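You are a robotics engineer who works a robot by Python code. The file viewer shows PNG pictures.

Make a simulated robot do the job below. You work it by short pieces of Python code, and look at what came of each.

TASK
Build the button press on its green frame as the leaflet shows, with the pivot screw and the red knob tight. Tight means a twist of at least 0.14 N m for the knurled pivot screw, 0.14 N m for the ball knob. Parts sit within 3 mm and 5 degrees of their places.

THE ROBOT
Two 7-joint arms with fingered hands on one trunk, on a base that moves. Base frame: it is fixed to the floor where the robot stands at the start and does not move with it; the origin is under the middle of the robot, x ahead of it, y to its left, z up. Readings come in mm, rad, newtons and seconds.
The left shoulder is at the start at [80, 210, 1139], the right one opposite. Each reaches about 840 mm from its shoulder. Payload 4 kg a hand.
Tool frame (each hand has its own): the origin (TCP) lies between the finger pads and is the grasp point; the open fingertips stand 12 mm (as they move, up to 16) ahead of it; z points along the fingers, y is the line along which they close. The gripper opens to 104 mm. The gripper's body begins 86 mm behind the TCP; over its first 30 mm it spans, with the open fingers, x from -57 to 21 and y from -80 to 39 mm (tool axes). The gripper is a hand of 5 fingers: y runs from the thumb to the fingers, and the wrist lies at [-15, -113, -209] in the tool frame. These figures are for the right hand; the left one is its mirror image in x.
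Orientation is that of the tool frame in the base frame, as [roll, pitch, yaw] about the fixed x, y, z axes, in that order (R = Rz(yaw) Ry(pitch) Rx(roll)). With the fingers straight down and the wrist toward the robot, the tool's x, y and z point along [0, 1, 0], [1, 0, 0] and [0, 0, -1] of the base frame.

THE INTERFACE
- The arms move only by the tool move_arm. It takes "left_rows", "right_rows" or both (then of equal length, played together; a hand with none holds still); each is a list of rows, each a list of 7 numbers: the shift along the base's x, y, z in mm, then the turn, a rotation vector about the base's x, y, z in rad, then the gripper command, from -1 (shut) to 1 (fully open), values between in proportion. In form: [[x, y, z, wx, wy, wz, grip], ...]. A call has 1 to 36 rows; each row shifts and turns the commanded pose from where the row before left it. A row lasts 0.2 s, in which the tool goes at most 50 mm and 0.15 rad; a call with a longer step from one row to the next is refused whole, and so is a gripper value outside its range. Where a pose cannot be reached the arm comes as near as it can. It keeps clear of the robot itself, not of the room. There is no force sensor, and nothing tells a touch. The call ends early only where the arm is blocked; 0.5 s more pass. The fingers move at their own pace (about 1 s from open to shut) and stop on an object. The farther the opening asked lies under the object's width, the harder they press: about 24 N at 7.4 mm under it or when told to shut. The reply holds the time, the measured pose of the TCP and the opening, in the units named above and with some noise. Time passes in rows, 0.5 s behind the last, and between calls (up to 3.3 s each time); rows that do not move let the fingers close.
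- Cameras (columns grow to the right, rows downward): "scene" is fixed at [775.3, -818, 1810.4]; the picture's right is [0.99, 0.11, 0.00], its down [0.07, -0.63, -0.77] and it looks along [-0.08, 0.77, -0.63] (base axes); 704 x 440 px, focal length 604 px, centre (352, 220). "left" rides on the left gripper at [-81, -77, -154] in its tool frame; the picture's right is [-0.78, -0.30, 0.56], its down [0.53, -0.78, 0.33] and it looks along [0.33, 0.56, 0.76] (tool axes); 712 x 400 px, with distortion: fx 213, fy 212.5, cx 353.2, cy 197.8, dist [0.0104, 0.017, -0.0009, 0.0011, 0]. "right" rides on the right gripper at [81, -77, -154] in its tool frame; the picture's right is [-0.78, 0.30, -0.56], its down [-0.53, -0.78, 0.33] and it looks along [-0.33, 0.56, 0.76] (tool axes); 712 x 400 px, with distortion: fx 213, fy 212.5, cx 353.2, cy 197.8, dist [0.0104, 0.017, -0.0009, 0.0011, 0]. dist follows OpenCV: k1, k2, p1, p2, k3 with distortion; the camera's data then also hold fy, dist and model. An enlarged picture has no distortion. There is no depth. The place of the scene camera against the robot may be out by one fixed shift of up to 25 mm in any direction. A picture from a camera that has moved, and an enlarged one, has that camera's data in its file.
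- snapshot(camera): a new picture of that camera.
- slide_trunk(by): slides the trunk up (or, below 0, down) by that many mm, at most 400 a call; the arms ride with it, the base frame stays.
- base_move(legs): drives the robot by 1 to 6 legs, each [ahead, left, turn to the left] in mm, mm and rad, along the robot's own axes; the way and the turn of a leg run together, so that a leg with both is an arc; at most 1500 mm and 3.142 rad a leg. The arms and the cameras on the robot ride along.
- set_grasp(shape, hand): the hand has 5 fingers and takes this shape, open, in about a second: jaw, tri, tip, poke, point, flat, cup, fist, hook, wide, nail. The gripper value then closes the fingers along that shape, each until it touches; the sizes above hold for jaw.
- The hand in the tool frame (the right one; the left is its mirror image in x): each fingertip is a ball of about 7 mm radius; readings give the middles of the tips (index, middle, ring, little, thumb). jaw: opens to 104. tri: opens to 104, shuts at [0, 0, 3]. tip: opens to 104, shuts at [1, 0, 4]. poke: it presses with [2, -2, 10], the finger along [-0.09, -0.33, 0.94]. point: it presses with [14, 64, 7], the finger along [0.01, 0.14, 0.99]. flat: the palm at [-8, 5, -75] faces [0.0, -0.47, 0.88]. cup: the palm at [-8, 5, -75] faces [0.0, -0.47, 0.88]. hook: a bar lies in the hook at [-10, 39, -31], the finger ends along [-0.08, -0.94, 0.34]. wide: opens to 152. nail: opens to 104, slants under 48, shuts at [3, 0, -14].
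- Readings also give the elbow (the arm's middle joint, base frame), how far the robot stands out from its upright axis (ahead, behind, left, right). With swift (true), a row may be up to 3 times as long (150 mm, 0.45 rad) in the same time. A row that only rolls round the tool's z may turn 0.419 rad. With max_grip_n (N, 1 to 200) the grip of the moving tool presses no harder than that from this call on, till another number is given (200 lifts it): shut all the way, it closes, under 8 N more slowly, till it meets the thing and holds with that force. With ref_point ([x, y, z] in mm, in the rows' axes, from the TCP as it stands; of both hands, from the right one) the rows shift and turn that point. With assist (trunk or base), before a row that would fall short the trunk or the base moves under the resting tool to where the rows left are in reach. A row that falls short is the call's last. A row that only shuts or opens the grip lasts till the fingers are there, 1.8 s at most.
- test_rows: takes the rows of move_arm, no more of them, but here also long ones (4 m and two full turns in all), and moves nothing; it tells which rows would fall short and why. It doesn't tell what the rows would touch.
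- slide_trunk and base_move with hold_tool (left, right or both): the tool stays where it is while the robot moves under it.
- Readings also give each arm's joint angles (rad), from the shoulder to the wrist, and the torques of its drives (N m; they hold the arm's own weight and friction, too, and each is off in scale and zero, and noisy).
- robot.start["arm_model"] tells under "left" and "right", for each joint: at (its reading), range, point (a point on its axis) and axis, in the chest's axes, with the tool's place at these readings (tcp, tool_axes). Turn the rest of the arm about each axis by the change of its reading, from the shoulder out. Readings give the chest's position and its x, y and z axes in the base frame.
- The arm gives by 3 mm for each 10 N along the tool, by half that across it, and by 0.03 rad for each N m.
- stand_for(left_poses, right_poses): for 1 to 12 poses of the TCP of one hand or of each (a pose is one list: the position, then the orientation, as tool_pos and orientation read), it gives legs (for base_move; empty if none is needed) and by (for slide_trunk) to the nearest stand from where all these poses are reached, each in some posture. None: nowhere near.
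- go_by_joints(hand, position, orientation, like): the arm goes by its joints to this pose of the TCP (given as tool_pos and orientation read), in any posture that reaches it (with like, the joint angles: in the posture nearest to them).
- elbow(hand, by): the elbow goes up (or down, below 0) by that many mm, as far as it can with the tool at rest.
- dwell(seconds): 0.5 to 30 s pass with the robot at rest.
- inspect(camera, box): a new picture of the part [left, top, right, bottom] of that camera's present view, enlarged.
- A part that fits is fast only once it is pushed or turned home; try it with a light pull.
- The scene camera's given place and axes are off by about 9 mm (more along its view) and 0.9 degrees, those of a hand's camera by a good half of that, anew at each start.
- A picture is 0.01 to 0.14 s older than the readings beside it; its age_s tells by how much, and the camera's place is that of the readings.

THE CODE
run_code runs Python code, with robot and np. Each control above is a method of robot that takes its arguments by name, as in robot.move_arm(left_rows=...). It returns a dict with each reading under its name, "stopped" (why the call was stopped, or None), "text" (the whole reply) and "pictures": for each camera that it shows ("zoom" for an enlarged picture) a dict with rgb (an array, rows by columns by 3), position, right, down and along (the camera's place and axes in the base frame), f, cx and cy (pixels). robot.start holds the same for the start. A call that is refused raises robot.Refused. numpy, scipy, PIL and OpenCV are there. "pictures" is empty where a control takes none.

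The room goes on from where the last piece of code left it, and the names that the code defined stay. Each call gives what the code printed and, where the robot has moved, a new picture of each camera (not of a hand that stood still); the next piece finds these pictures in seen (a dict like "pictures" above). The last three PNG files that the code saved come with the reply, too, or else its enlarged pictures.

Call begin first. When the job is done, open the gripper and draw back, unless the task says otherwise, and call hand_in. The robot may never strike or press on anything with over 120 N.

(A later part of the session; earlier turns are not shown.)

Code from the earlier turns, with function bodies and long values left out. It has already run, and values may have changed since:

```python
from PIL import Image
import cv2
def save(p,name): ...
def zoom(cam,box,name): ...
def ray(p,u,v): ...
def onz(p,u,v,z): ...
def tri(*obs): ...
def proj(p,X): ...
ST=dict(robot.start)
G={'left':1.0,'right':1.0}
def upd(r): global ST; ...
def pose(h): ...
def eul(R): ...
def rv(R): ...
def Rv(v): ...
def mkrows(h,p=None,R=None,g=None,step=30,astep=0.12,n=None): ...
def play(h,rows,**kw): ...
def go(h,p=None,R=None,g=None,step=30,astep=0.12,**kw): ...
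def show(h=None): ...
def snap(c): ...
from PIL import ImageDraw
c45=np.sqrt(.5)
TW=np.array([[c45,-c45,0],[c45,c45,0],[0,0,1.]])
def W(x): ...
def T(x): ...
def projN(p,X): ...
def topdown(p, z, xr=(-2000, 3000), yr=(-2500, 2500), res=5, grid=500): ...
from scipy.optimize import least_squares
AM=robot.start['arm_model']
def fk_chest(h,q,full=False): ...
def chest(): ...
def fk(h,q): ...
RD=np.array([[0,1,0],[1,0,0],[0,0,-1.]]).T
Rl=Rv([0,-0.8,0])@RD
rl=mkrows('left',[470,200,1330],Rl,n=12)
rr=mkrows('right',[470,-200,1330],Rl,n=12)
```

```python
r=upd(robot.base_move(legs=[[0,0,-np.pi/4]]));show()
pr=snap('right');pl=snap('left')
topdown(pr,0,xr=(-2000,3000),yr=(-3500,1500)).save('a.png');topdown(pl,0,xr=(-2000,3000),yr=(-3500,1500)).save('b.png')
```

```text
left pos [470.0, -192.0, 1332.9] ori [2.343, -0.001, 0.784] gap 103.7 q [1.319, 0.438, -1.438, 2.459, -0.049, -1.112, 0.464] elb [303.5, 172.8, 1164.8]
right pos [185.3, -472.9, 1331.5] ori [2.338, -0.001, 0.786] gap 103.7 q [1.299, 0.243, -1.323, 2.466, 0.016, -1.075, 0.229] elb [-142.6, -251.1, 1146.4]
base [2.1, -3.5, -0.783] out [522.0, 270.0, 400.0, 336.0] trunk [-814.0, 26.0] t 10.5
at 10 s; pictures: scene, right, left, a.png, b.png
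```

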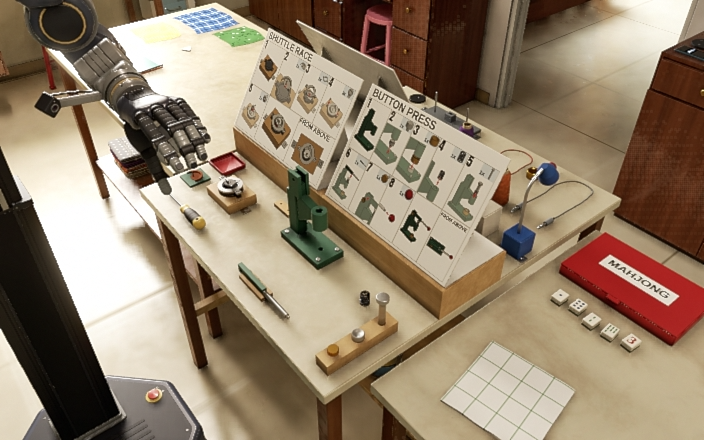

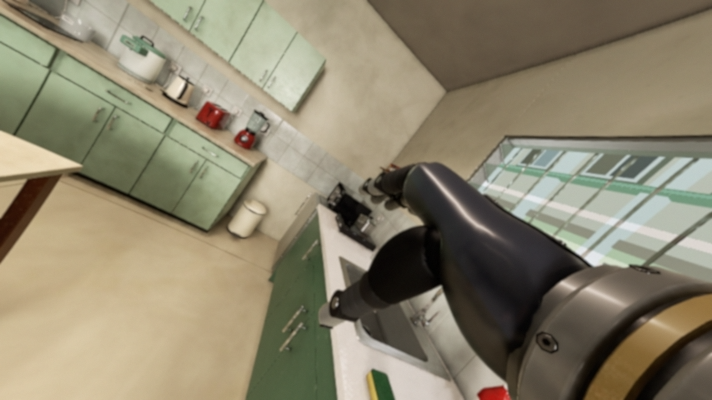

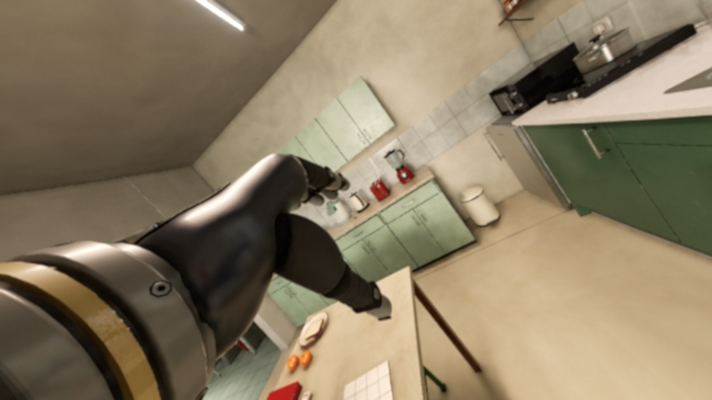

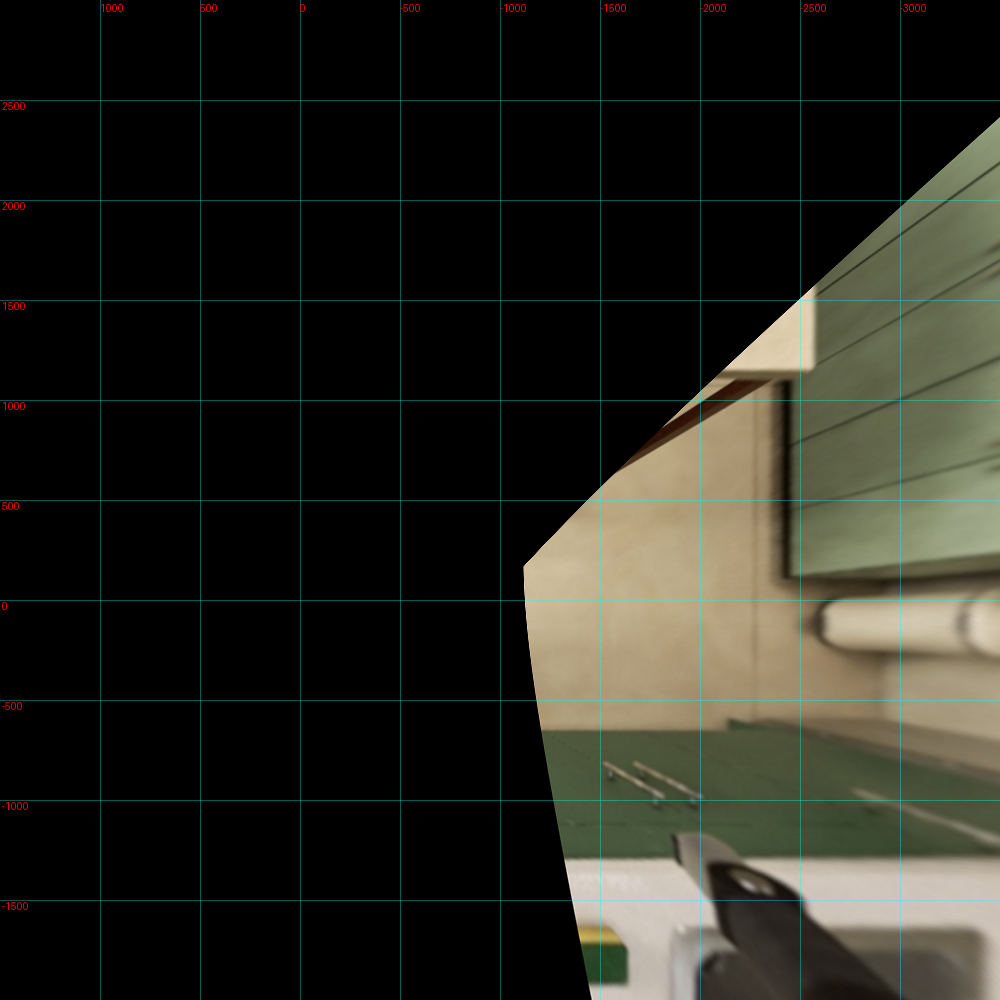

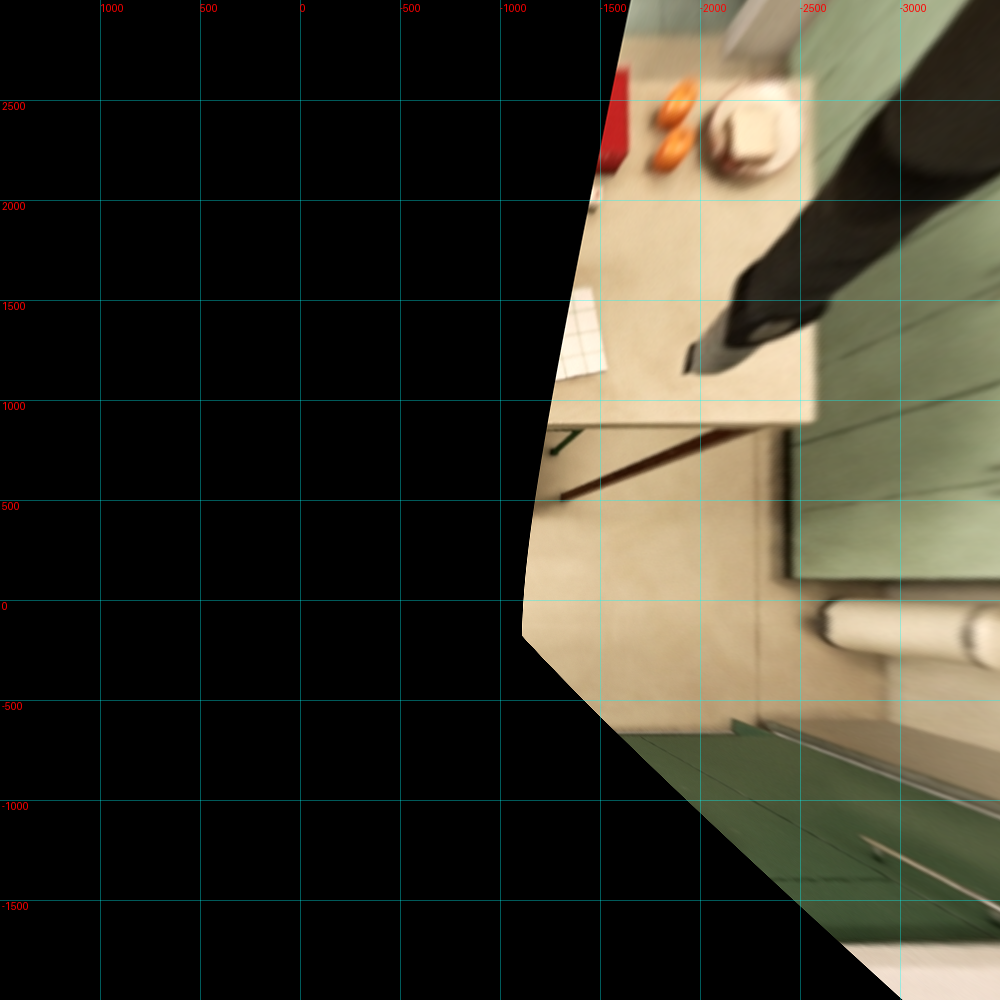

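```python
def baseT():
    x,y,a=ST['robot x, y, heading'];p=T([x,y,0]);return np.array([p[0],p[1],np.degrees(a)-45])
def drive(X=None,Y=None,H=None,**kw):
    b=baseT();legs=[]
    if X is not None:
        d=np.array([X-b[0],Y-b[1]]);a=np.radians(b[2]);l=np.array([np.cos(a)*d[0]+np.sin(a)*d[1],-np.sin(a)*d[0]+np.cos(a)*d[1]])
        n=int(np.ceil(np.linalg.norm(l)/1400))
        legs+=[[float(l[0]/n),float(l[1]/n),0.]]*n
    if H is not None:
        legs.append([0,0,float(np.radians((H-b[2]+180)%360-180))])
    r=upd(robot.base_move(legs=legs,**kw));print('baseT',baseT());return r
print(T(onz(pl,408,266,750)),T(onz(pr,82,166,750)))
drive(-80,-200);drive(-80,-1700,0);
drive(-80,-1840)
pr=snap('right');pl=snap('left')
topdown(pr,0,xr=(-1000,4000),yr=(-3500,1500)).save('a.png');topdown(pl,0,xr=(-1000,4000),yr=(-3500,1500)).save('b.png')
```

```text
[  475.17 -1339.39   750.  ] [  461.17 -1333.43   750.  ]
baseT [ -80.68 -196.5   -90.32]
baseT [  -63.36 -1704.55    -0.02]
baseT [  -75.09 -1834.52     0.32]
at 27 s; pictures: scene, right, left, a.png, b.png
```

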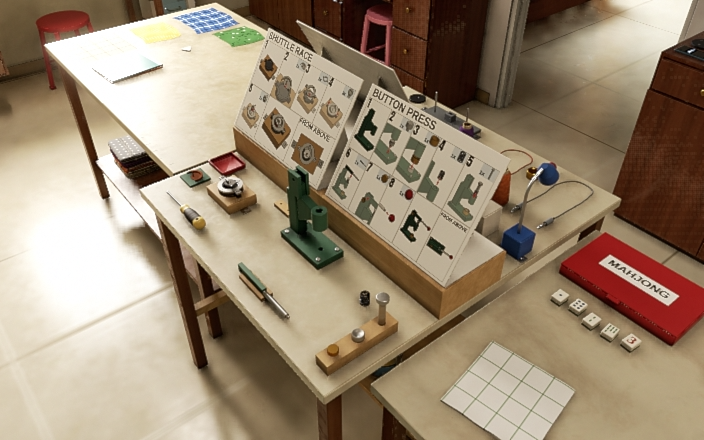

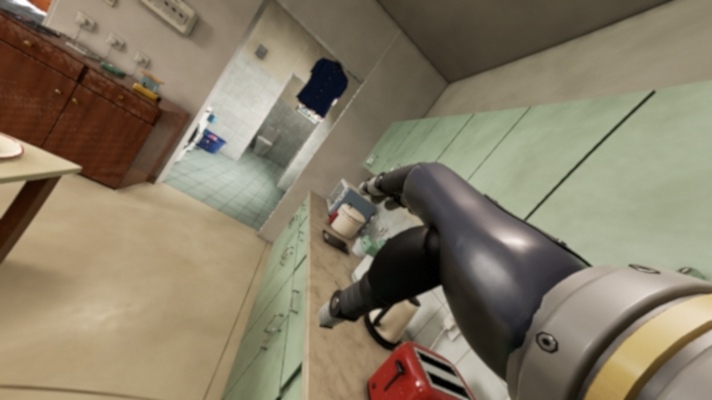

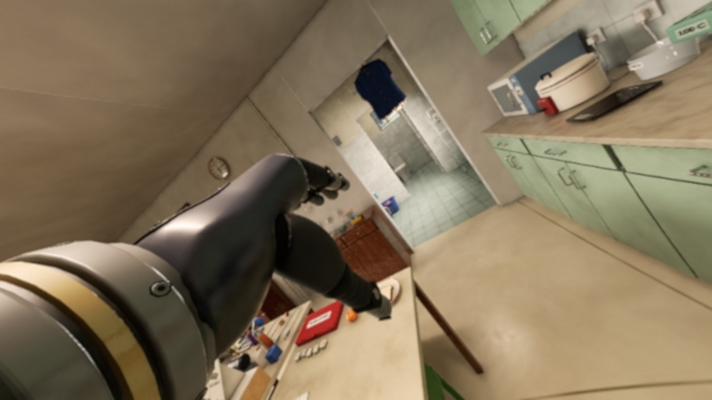

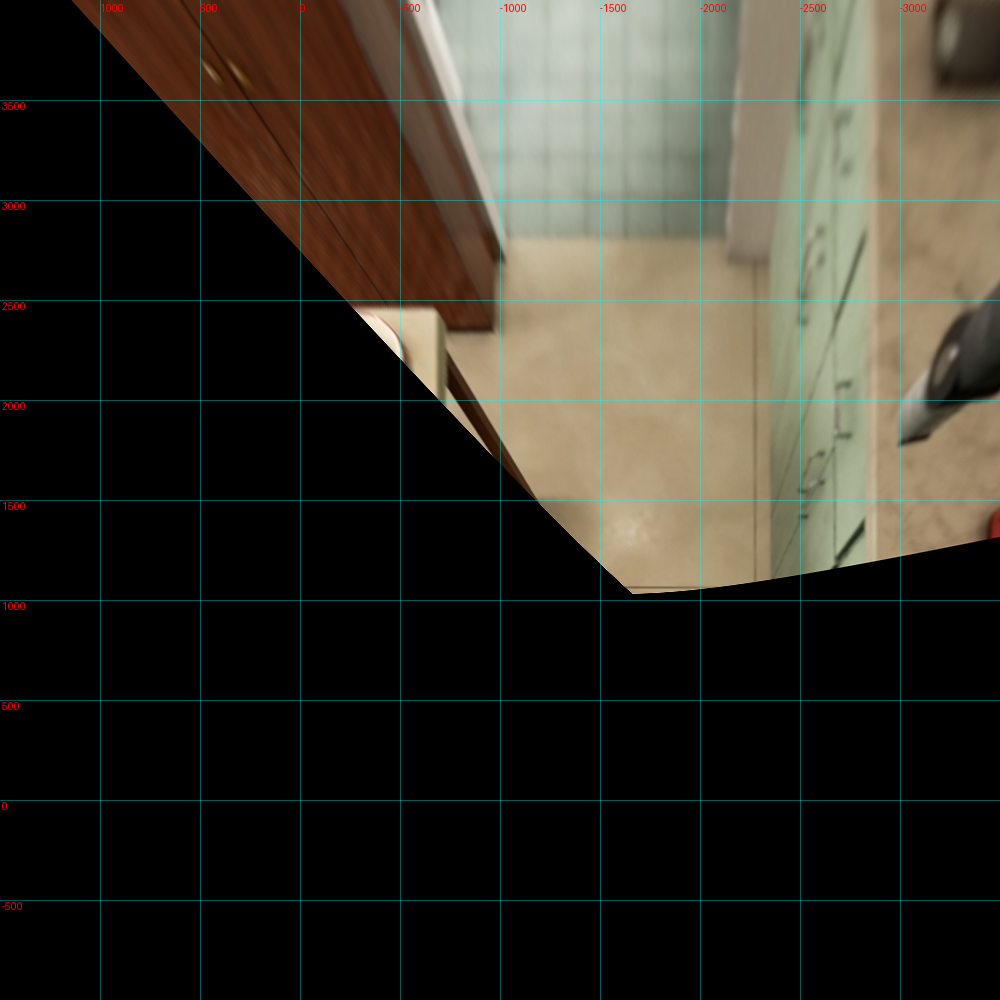

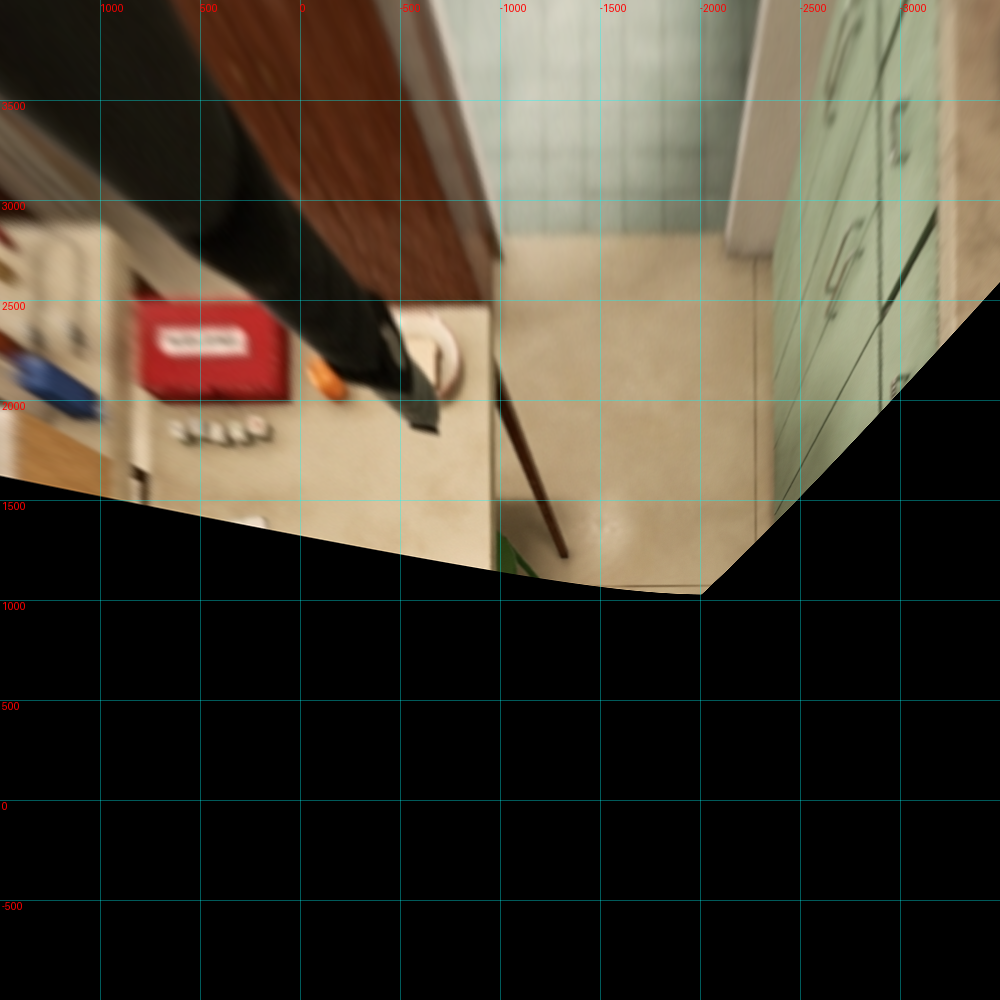

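```python
drive(1000,-1835);drive(1860,-1820,90)
pr=snap('right');pl=snap('left')
topdown(pr,0,xr=(0,3500),yr=(-2000,2000),res=4).save('a.png');topdown(pl,0,xr=(0,3500),yr=(-2000,2000),res=4).save('b.png')
```

```text
baseT [  999.5  -1826.53     1.35]
baseT [ 1874.61 -1824.83    91.36]
at 43 s; pictures: scene, right, left, a.png, b.png
```

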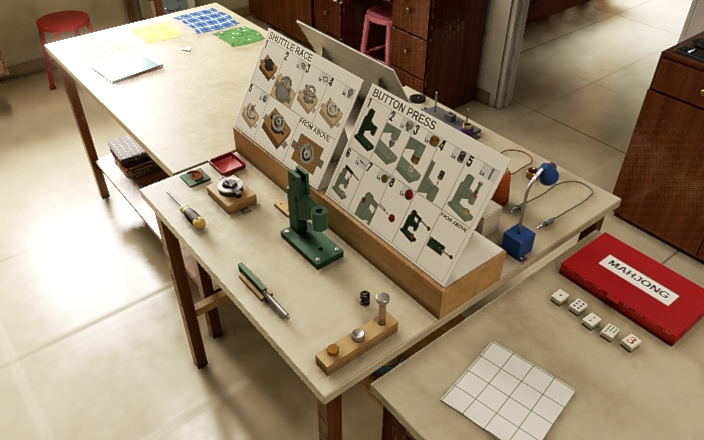

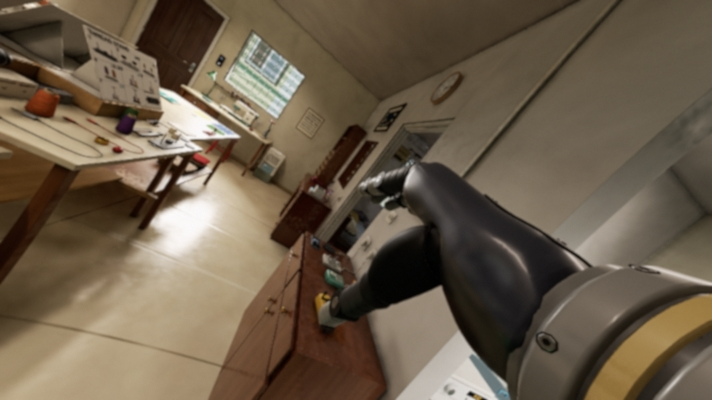

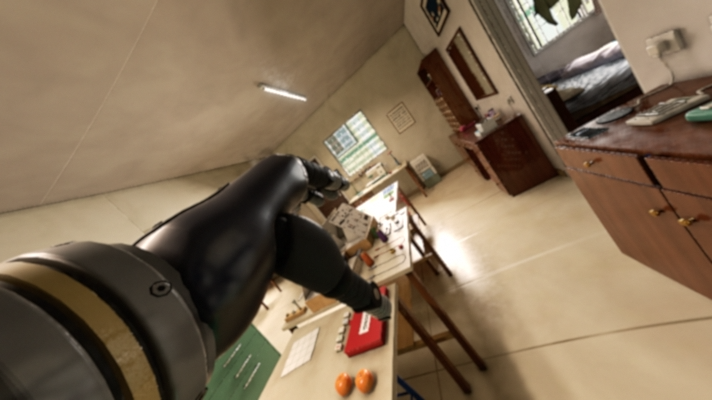

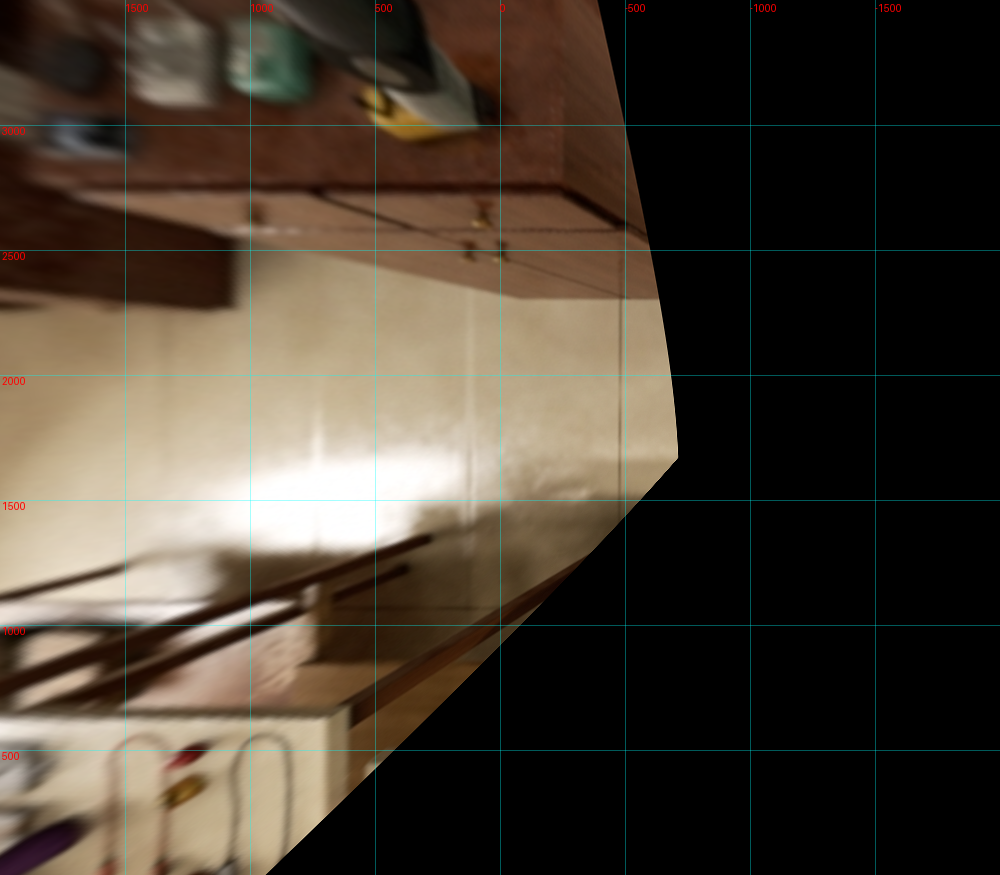

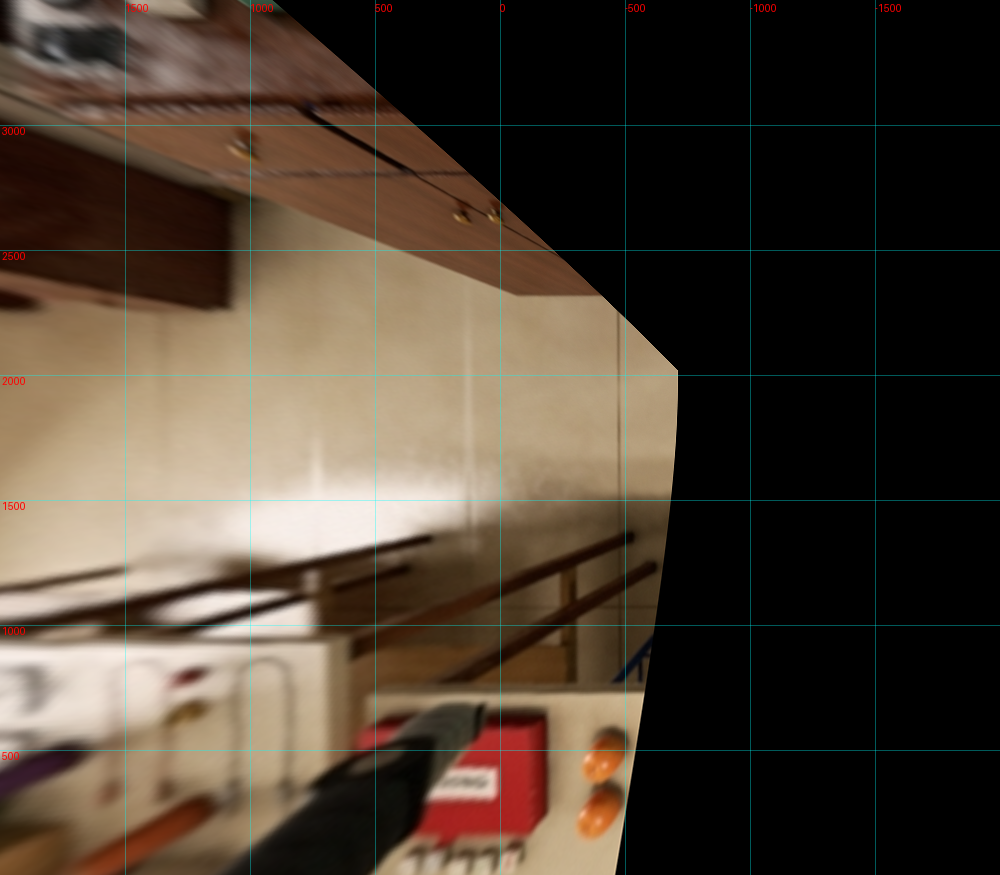

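```python
drive(1850,-1100,90);drive(1850,-330);drive(H=180);show()
```

```text
baseT [ 1847.03 -1087.46    90.33]
baseT [1851.84 -338.35   90.22]
baseT [1850.43 -339.34 -180.73]
left pos [1350.6, 601.5, 1331.6] ori [2.344, -0.001, -0.798] gap 103.7 q [1.319, 0.438, -1.438, 2.459, -0.047, -1.11, 0.464] elb [1715.8, 762.9, 1166.5]
right pos [1073.4, 888.9, 1330.2] ori [2.339, -0.001, -0.8] gap 103.7 q [1.299, 0.243, -1.323, 2.466, 0.014, -1.077, 0.23] elb [1297.7, 1215.0, 1147.4]
base [1548.4, 1068.5, -2.369] out [522.0, 270.0, 400.0, 336.0] trunk [-814.0, 26.0] t 56.5
at 57 s; pictures: scene, right, left
```

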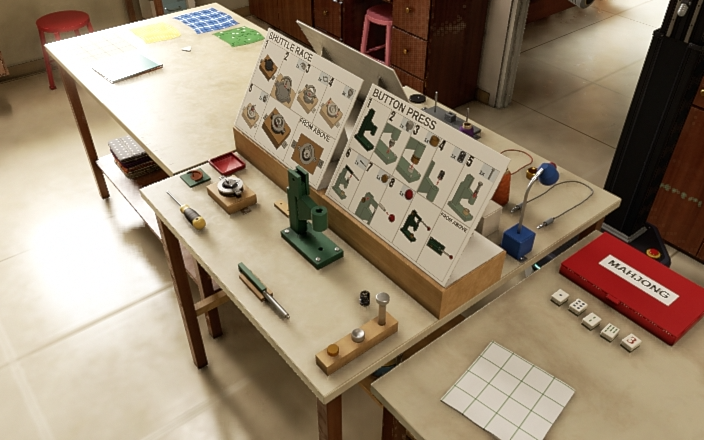

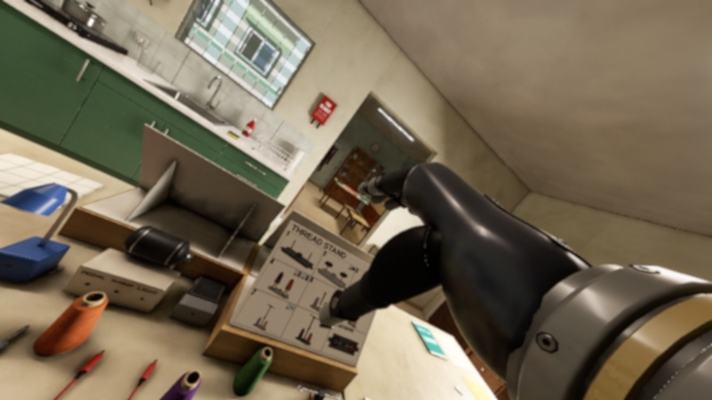

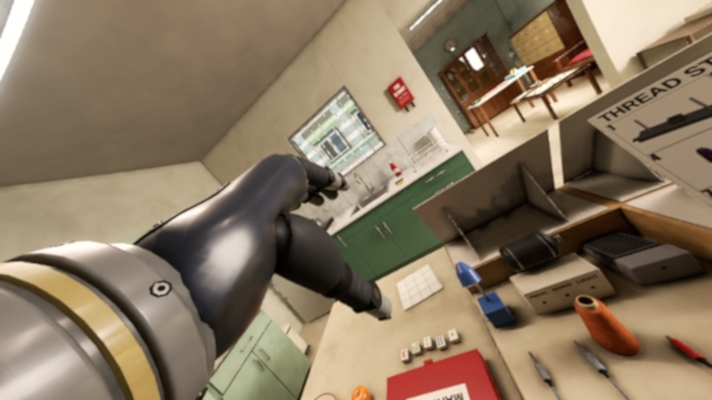

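```python
def RT(yaw,tilt=0,roll=0):
    # orientation in T frame; yaw = heading of the hand, tilt 0 = fingers down, 90 = fingers level; roll about tool z
    return Rv([0,0,np.radians(yaw)])@Rv([0,-np.radians(tilt),0])@RD@Rv([0,0,np.radians(roll)])
def poseT(h):
    p,R=pose(h);return T(p),TW.T@R
def rowsT(h,p=None,R=None,**kw):
    return mkrows(h,None if p is None else W(p),None if R is None else TW@R,**kw)
def goT(h,p=None,R=None,g=None,step=30,astep=0.12,**kw):
    return play(h,rowsT(h,p,R,g=g,step=step,astep=astep),**kw)
def showT(h=None):
    for k in ([h] if h else ['left','right']):
        p,R=poseT(k)
        print(k,'T',p,'x',R[:,0],'y',R[:,1],'z',R[:,2],'gap',ST[k+'_finger_gap'],'\n  q',ST[k+'_joint angles'],'elb',T(ST[k+'_elbow']),'tau',ST[k+'_joint torques'])
    print('baseT',baseT(),'chest z',ST['chest position'][2],'t',ST['time'])
def camT(p):
    q=dict(p)
    for k in('position','right','down','along'): q[k]=T(p[k])
    return q
rl=rowsT('left',[1380,-520,1130],RT(180,10),n=12);rr=rowsT('right',[1380,-170,1130],RT(180,10),n=12)
print(robot.test_rows(left_rows=rl,right_rows=rr)['text'])
upd(robot.move_arm(left_rows=rl,right_rows=rr))
upd(robot.slide_trunk(by=-170));showT()
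```

```text
every row is in reach
left fingertips at the last pose, as now bent (base frame): [[1297.0, 572.0, 1138.0], [1308.0, 559.0, 1137.0], [1320.0, 547.0, 1141.0], [1335.0, 541.0, 1159.0], [1383.0, 649.0, 1118.0]]
right fingertips at the last pose, as now bent (base frame): [[1059.0, 810.0, 1139.0], [1047.0, 822.0, 1138.0], [1035.0, 834.0, 1142.0], [1028.0, 848.0, 1160.0], [1137.0, 896.0, 1119.0]]
left T [1379.64 -517.81  960.7 ] x [-0. -1.  0.] y [-0.98  0.    0.17] z [-0.17  0.   -0.98] gap 103.7 
  q [1.272, 0.389, -1.529, 2.087, 0.08, -1.318, 0.443] elb [1749.81 -661.14  991.2 ] tau [0.51, 2.66, 0.5, 5.52, -0.52, 1.01, -0.07]
right T [1381.12 -169.42  962.  ] x [ 0. -1.  0.] y [-0.98 -0.    0.18] z [-0.18 -0.   -0.98] gap 103.7 
  q [1.07, 0.274, -1.344, 2.066, 0.005, -1.337, 0.361] elb [1754.12  -51.12  978.6 ] tau [0.14, 3.41, 1.13, 5.23, -0.37, 1.17, 0.02]
baseT [1850.36 -339.27 -180.73] chest z 1267.7 t 62.7
at 63 s; pictures: scene, right, left
```

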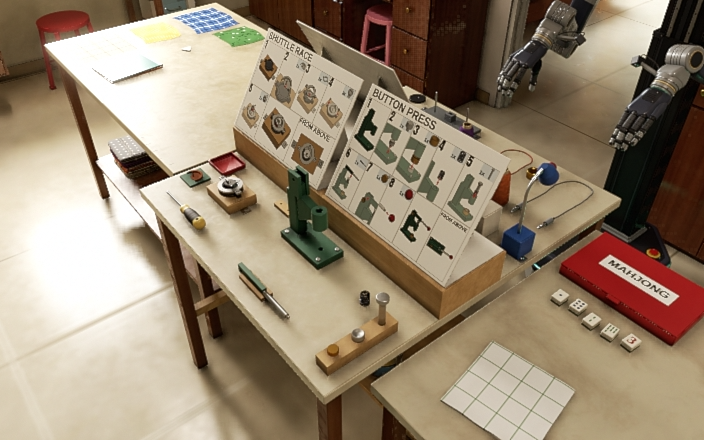

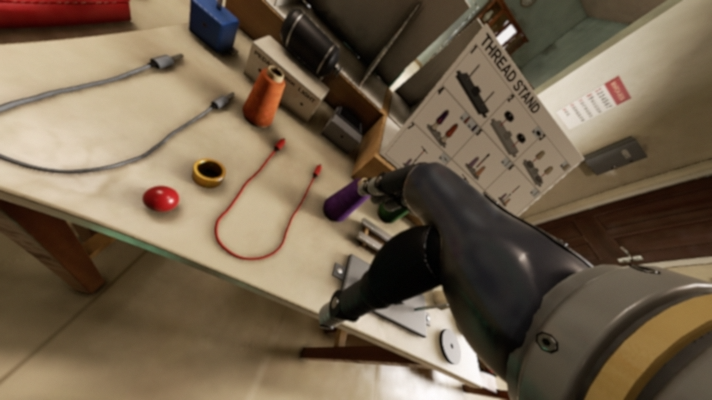

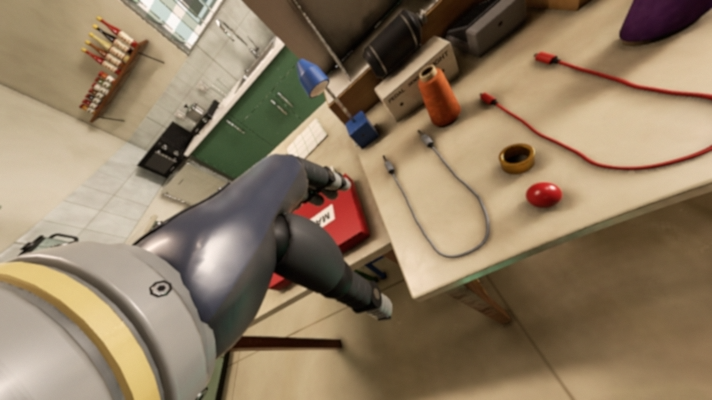

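```python
CAM={'left':dict(position=[-81,-77,-154],right=[-0.78,-0.30,0.56]),'right':None}
def look(cam,X,half=40,up=(0,0,1),size=600,base=None):
    """upright enlarged view about the T-frame point X, half = half width in mm"""
    p=camT(snap(cam) if base is None else base)
    X=np.array(X,float);o=p['position'];d=np.linalg.norm(X-o);a=(X-o)/d
    upv=np.array(up,float)
    if abs(a@upv)>0.97: upv=np.array([1.,0,0])
    rt=np.cross(a,upv);rt/=np.linalg.norm(rt);dn=np.cross(a,rt)
    cs=np.array([proj(p,X+half*(i*rt+j*dn)) for i,j in[(1,0),(-1,0),(0,1),(0,-1),(.8,.8),(-.8,.8),(.8,-.8),(-.8,-.8)]])
    H,Wd=p['rgb'].shape[:2]
    box=[max(0,int(cs[:,0].min())),max(0,int(cs[:,1].min())),min(Wd,int(cs[:,0].max())+1),min(H,int(cs[:,1].max())+1)]
    z=camT(robot.inspect(camera=cam,box=box)['pictures']['zoom'])
    f=size/2/half*d
    v=dict(position=z['position'],right=rt,down=dn,along=a,f=f,cx=size/2,cy=size/2)
    uu,vv=np.meshgrid(np.arange(size),np.arange(size))
    Xs=z['position']+100*(a+((uu-size/2)/f)[...,None]*rt+((vv-size/2)/f)[...,None]*dn)
    mu,mv=projN(z,Xs)
    v['rgb']=cv2.remap(z['rgb'],mu-0.5,mv-0.5,cv2.INTER_CUBIC);v['raw']=z;v['cam']=cam
    if cam!='scene': v['hand']=poseT(cam)
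    return v
def sheet(vs,name,grid=True,marks=None):
    ims=[]
    for i,v in enumerate(vs):
        im=Image.fromarray(v['rgb']).copy();d=ImageDraw.Draw(im,'RGBA')
        if grid:
            for k in range(0,im.width,50):
                d.line([(k,0),(k,8 if k%100 else 14)],fill=(0,255,255,255));d.line([(0,k),(8 if k%100 else 14,k)],fill=(0,255,255,255))
                if k%100==0: d.text((k+2,12),str(k),fill=(0,255,255));d.text((14,k),str(k),fill=(0,255,255))
        if marks:
            for m in marks:
                m=np.array(m,float)
                if m.ndim==1:
                    u=proj(v,m);d.line([(u[0]-5,u[1]),(u[0]+5,u[1])],fill=(255,0,255));d.line([(u[0],u[1]-5),(u[0],u[1]+5)],fill=(255,0,255))
                else:
                    d.line([tuple(proj(v,x)) for x in m],fill=(255,0,255,200),width=1)
        ims.append(im)
    out=Image.new('RGB',(sum(i.width for i in ims),max(i.height for i in ims)));x=0
    for im in ims: out.paste(im,(x,0));x+=im.width
    out.save(name)
pr=camT(seen['right']);pl=camT(seen['left'])
kn=tri((pr,161,198),(pl,544,194));rg=tri((pr,210,169),(pl,517,154));print(kn,rg)
vr=look('right',(kn[0]+rg[0])/2,60);vl=look('left',(kn[0]+rg[0])/2,60)
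sheet([vl,vr],'a.png');print({k:v for k,v in vr['raw'].items() if k!='rgb'},vr['raw']['rgb'].shape)
```

```text
(array([1351.13, -343.4 ,  796.29]), array([2.57, 2.57])) (array([1287.72, -329.58,  802.7 ]), array([1.96, 1.96]))
{'position': array([1483.72, -252.79, 1099.6 ]), 'right': array([-0.19,  0.77,  0.6 ]), 'down': array([ 0.71,  0.54, -0.46]), 'along': array([-0.68,  0.33, -0.65]), 'f': 884.5, 'cx': 1063.2, 'cy': 276.1, 'age_s': 0.028} (398, 712, 3)
at 63 s; pictures: a.png
```

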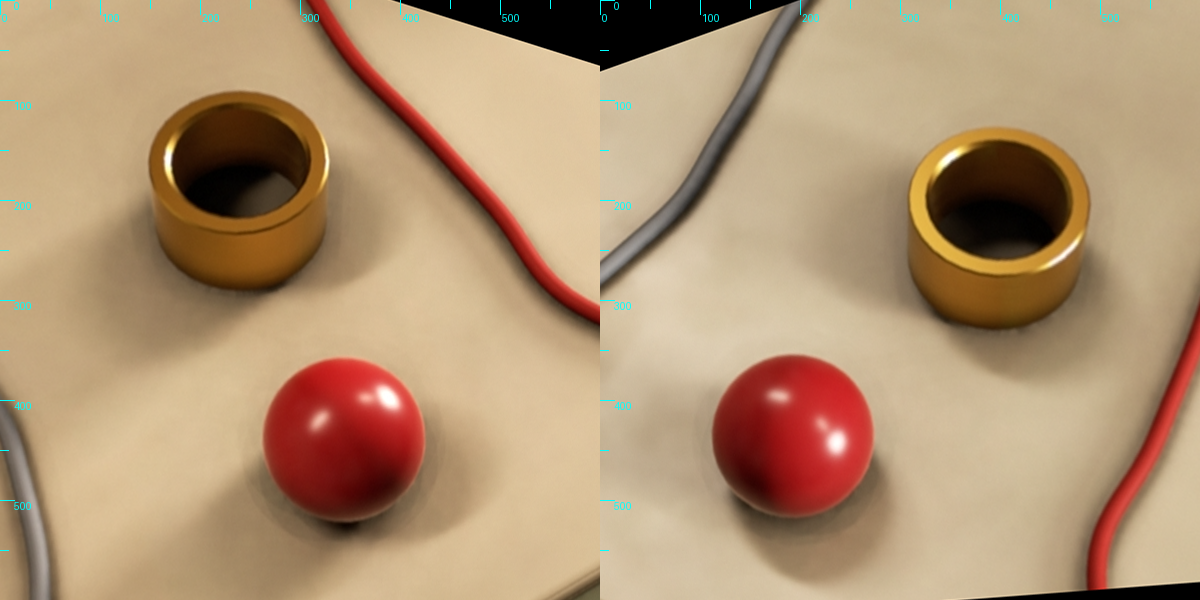

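```python
kn=tri((vl,344,439),(vr,193,436));rg=tri((vl,239.5,162),(vr,399,201));print(kn,rg)
for v,w1,w2 in[(vl,162,180),(vr,161,181)]:
    print(w1/v['f']*((kn[0]-v['position'])@v['along']),w2/v['f']*((rg[0]-v['position'])@v['along']))
def grip(h,g,n=1,**kw):
    return play(h,[[0,0,0,0,0,0,float(g)]]*n,**kw)
def gv(mm): return mm/52-1
upd(robot.set_grasp(shape='tri',hand='right'));print(ST['right_finger_gap'],ST['right_fingertips'])
for mm in(60,45,32,20):
    grip('right',gv(mm));print(mm,ST['right_finger_gap'],ST['right_fingertips'])
upd(robot.set_grasp(shape='tip',hand='left'));print(ST['left_finger_gap'],ST['left_fingertips'])
for mm in(60,45,32,20):
    grip('left',gv(mm));print(mm,ST['left_finger_gap'],ST['left_fingertips'])
```

```text
(array([1349.89, -343.48,  791.74]), array([2.45, 2.45])) (array([1285.55, -329.68,  798.78]), array([2.22, 2.22]))
31.5414882838699 37.83203103930178
31.65730850921054 37.72067447807813
102.1 [[7.5, 58.6, 3.1], [-9.1, 57.9, 4.5], [-25.3, -8.1, -49.6], [-37.7, -8.6, -55.9], [-0.2, -60.0, 2.0]]
60 60.1 [[8.4, 37.2, 3.7], [-8.6, 36.9, 4.1], [-25.1, -7.6, -55.7], [-36.7, -8.2, -62.5], [-0.5, -38.2, 3.4]]
45 44.5 [[9.2, 29.5, 3.3], [-9.2, 30.1, 4.8], [-25.4, -6.8, -54.6], [-36.7, -8.2, -62.5], [-0.3, -29.4, 1.7]]
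32 30.0 [[7.9, 23.1, 3.6], [-9.0, 23.2, 4.3], [-25.4, -6.8, -54.6], [-37.4, -9.3, -63.0], [0.5, -22.6, 2.6]]
20 18.3 [[9.8, 17.2, 5.3], [-8.7, 16.9, 4.0], [-25.4, -6.8, -54.6], [-37.2, -8.4, -62.5], [-0.5, -17.8, 2.6]]
97.8 [[-0.6, 57.6, 2.2], [9.7, -4.3, -41.6], [24.9, -7.5, -50.5], [36.9, -9.1, -57.1], [0.4, -59.0, 1.9]]
60 59.7 [[-0.2, 36.7, 3.6], [8.7, -3.9, -47.4], [24.3, -6.8, -55.2], [36.0, -8.4, -61.8], [-0.2, -37.9, 3.7]]
45 44.2 [[0.0, 30.1, 3.8], [8.7, -3.9, -47.4], [24.3, -6.8, -55.2], [35.4, -8.7, -61.6], [-0.3, -30.3, 2.4]]
32 31.4 [[-0.4, 22.6, 3.6], [8.7, -3.9, -47.4], [24.3, -6.8, -55.2], [35.4, -8.7, -61.6], [-0.5, -22.9, 3.0]]
20 20.8 [[0.2, 16.9, 3.8], [8.7, -3.9, -47.4], [24.8, -6.7, -56.3], [35.4, -8.7, -61.6], [0.6, -14.9, 3.8]]
at 74 s; pictures: scene, right, left
```

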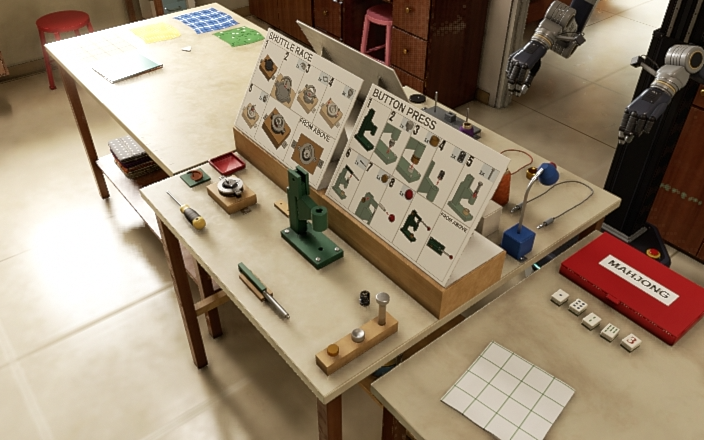

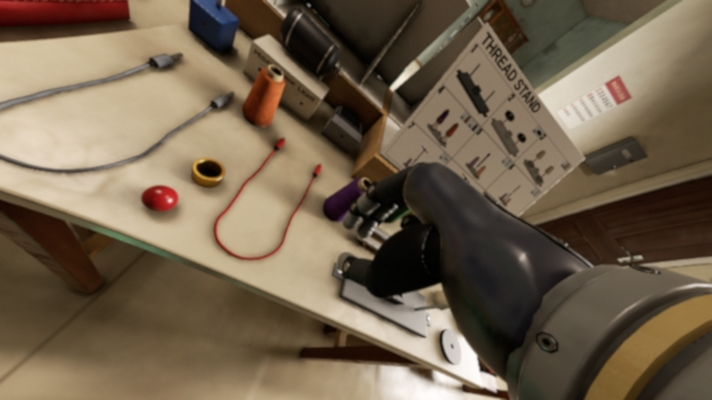

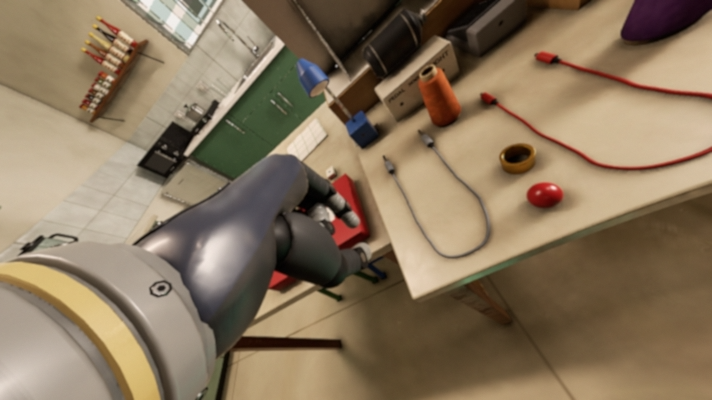

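```python
from scipy import ndimage as ndi
def fitcircle(pts):
    pts=np.array(pts,float)
    A=np.c_[2*pts,np.ones(len(pts))];s=np.linalg.lstsq(A,(pts**2).sum(1),rcond=None)[0]
    c=s[:2];r=np.sqrt(s[2]+c@c)
    o=least_squares(lambda x:np.linalg.norm(pts-x[:2],axis=1)-x[2],[*c,r],loss='cauchy',f_scale=1.0)
    return o.x,np.mean(np.abs(o.fun)<2)
def ball(v):
    im=cv2.GaussianBlur(v['rgb'].astype(np.float32),(0,0),1.2)
    m=(im[...,0]>1.9*im[...,1]+5)&(im[...,0]>1.6*im[...,2])&(im[...,1]<1.35*im[...,2]+8)
    m=ndi.binary_opening(ndi.binary_fill_holes(m),iterations=6)
    l,n=ndi.label(m)
    if n==0: return None,0
    m=l==(1+np.argmax(np.bincount(l.ravel())[1:]))
    c=max(cv2.findContours(m.astype(np.uint8),cv2.RETR_EXTERNAL,cv2.CHAIN_APPROX_NONE)[0],key=len)[:,0]
    return fitcircle(c)
upd(robot.set_grasp(shape='tri',hand='left'));G['left']=1
grip('right',1)
goT('left',[1420,-640,1000],RT(180,10))
B=np.array([1350,-343.5,792.])
CAL={'left':[],'right':[]}
def calrun(h,lst):
    vs=[];s=1 if h=='right' else -1
    for yaw,tilt,roll,b in lst:
        R=RT(180+s*yaw,tilt,s*roll);p=B-R@(np.array(b)*[s,1,1])
        assert p[2]>855,p
        rows=rowsT(h,p,R)
        t=robot.test_rows(**{h+'_rows':rows})['text']
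        if not t.startswith('every'): print(t[:200]);continue
        play(h,rows);upd(robot.dwell(seconds=0.5))
        v=look(h,B,32,size=400);c,q=ball(v);print(p,c,q)
        CAL[h].append((v,c,q));vs.append(v)
    return vs
LST=[(0,10,0,[60,-20,170]),(0,0,0,[10,0,120]),(0,0,0,[15,0,75]),(30,10,0,[20,0,90]),(60,10,0,[20,0,110]),(60,30,0,[70,-10,140]),(20,40,0,[20,0,130]),(-25,25,0,[20,0,130]),(-25,5,0,[70,0,100]),(0,10,0,[100,30,130])]
vs=calrun('right',LST)
sheet(vs[:5],'a.png');sheet(vs[5:],'b.png')
```

```text
[1359.82 -283.5   962.89] [198.69 208.3   97.1 ] 0.8324225865209471
[1350.  -333.5  912. ] [209.71 207.3   96.35] 0.8552875695732839
[1350.  -328.5  867. ] [214.79 200.63  96.52] 0.8574074074074074
[1353.53 -318.37  880.63] [203.21 198.16  96.95] 0.8631386861313869
[1342.23 -316.96  900.33] [213.5  191.57  96.67] 0.8763837638376384
[1320.05 -255.38  918.24] [216.01 198.68  95.98] 0.8740740740740741
[1421.68 -296.13  891.59] [199.11 208.93  96.41] 0.8752136752136752
[1408.25 -348.59  909.82] [203.75 206.03  96.15] 0.9447513812154696
[1387.48 -283.74  891.62] [207.1  231.39  96.84] 0.8532110091743119
[1402.12 -243.5   914.82] [207.24 211.12  97.06] 0.8745454545454545
at 109 s; pictures: scene, right, left, a.png, b.png
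```

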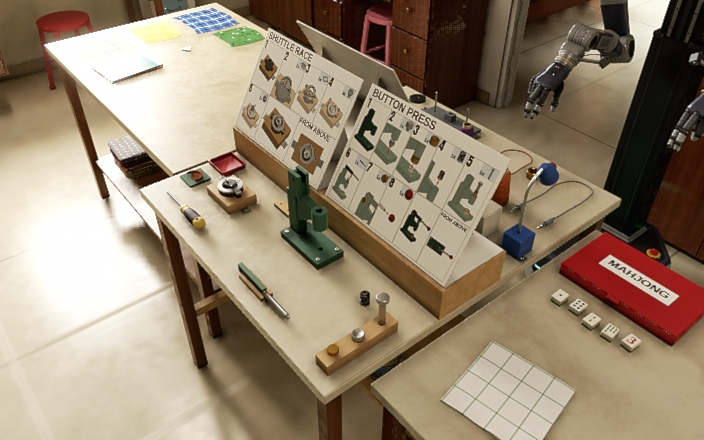

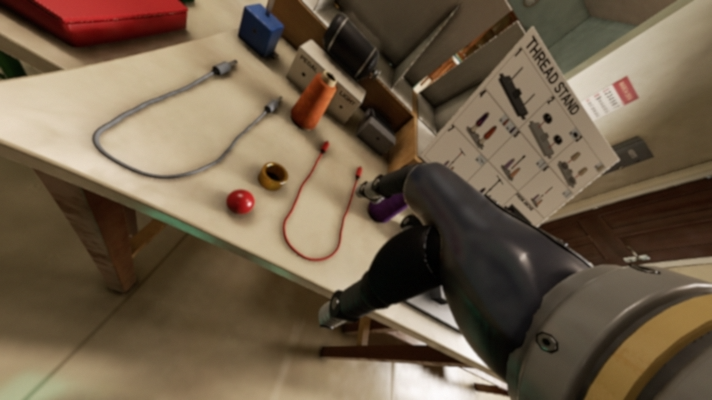

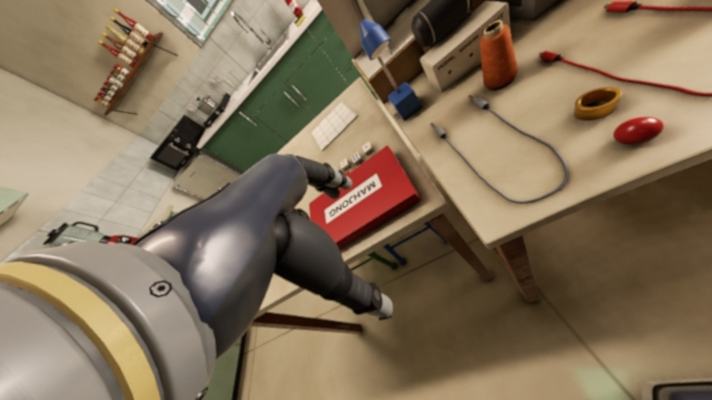

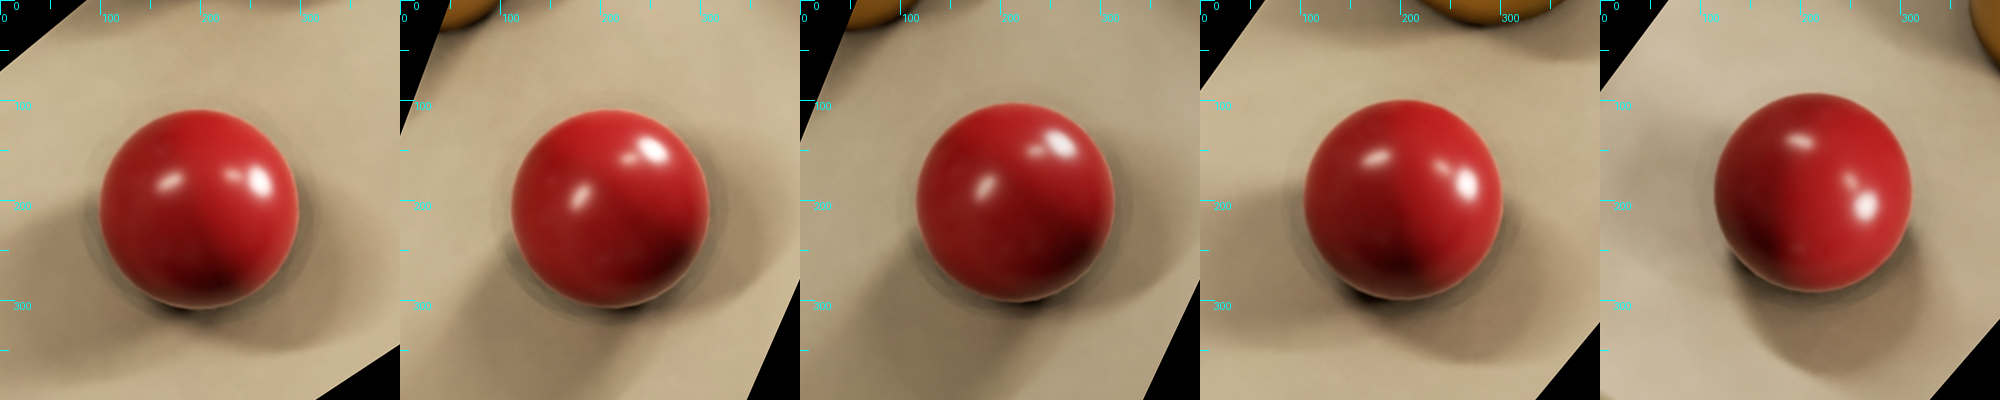

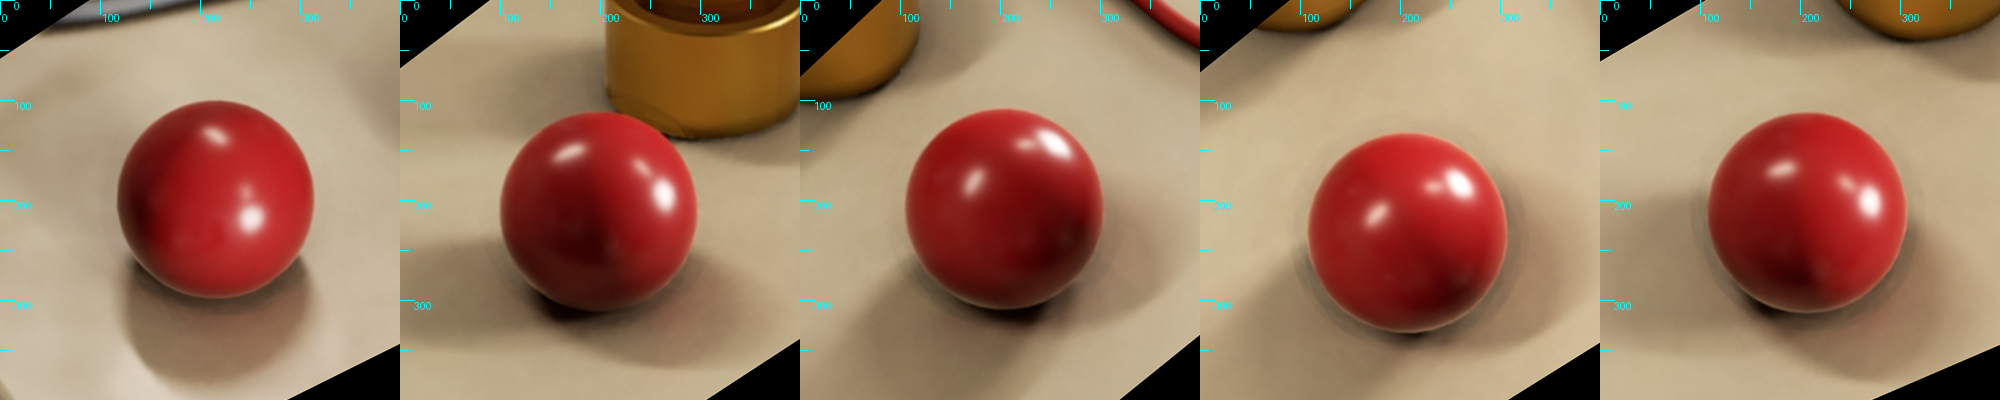

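```python
for i in range(4):
    r=upd(robot.dwell(seconds=0.5));s=robot.snapshot(camera='right');p=s['pictures']['right'];P,R=pose('right')
    print(P,ST['right_orientation'],R.T@(p['position']-P),np.round(R.T@p['along'],4).tolist(),p['position'],np.round(p['along'],4).tolist())
print(s.keys())
goT('right',[1420,-60,1000],RT(180,10))
vs=calrun('left',LST)
sheet(vs[:5],'a.png');sheet(vs[5:],'b.png')
```

```text
[1163.   817.8  914.1] [2.964, 0.004, -0.788] [  81.77  -76.88 -154.85] [-0.3352, 0.5556, 0.7609] [1294.1  832.1 1052.6] [-0.7212, -0.241, -0.6494]
[1163.   817.7  914.1] [2.964, 0.004, -0.788] [  81.7   -76.95 -154.86] [-0.3352, 0.5556, 0.7609] [1294.1  832.1 1052.6] [-0.7212, -0.241, -0.6494]
[1163.   817.7  914.1] [2.964, 0.004, -0.788] [  81.7   -76.95 -154.86] [-0.3352, 0.5556, 0.7609] [1294.1  832.1 1052.6] [-0.7212, -0.241, -0.6494]
[1163.   817.8  914.1] [2.964, 0.004, -0.788] [  81.77  -76.88 -154.85] [-0.3352, 0.5556, 0.7609] [1294.1  832.1 1052.6] [-0.7212, -0.241, -0.6494]
dict_keys(['stopped', 'text', 'taken', 'pictures'])
[1359.82 -403.5   962.89] [212.8  187.66  96.22] 0.8576709796672828
[1350.  -353.5  912. ] [210.47 189.62  97.36] 0.8678899082568807
[1350.  -358.5  867. ] [217.   193.72  96.96] 0.8674033149171271
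[1353.53 -368.63  880.63] [198.66 188.38  96.6 ] 0.8663003663003663
[1342.23 -370.04  900.33] [205.46 189.77  96.21] 0.8671586715867159
[1320.05 -431.62  918.24] [198.57 189.98  96.07] 0.8102564102564103
[1421.68 -390.87  891.59] [203.43 181.35  95.89] 0.90625
left hand would fall short: row 6 (row 6: the arm would meet the robot's body; short by 3.0 mm and 0.052 rad; another posture of the arm reaches the last pose; with assist the robot looks for a place 
[1387.48 -403.26  891.62] [204.98 184.09  96.35] 0.8703703703703703
[1402.12 -443.5   914.82] [193.79 185.22  95.96] 0.8766114180478821
at 145 s; pictures: scene, right, left, a.png, b.png
```

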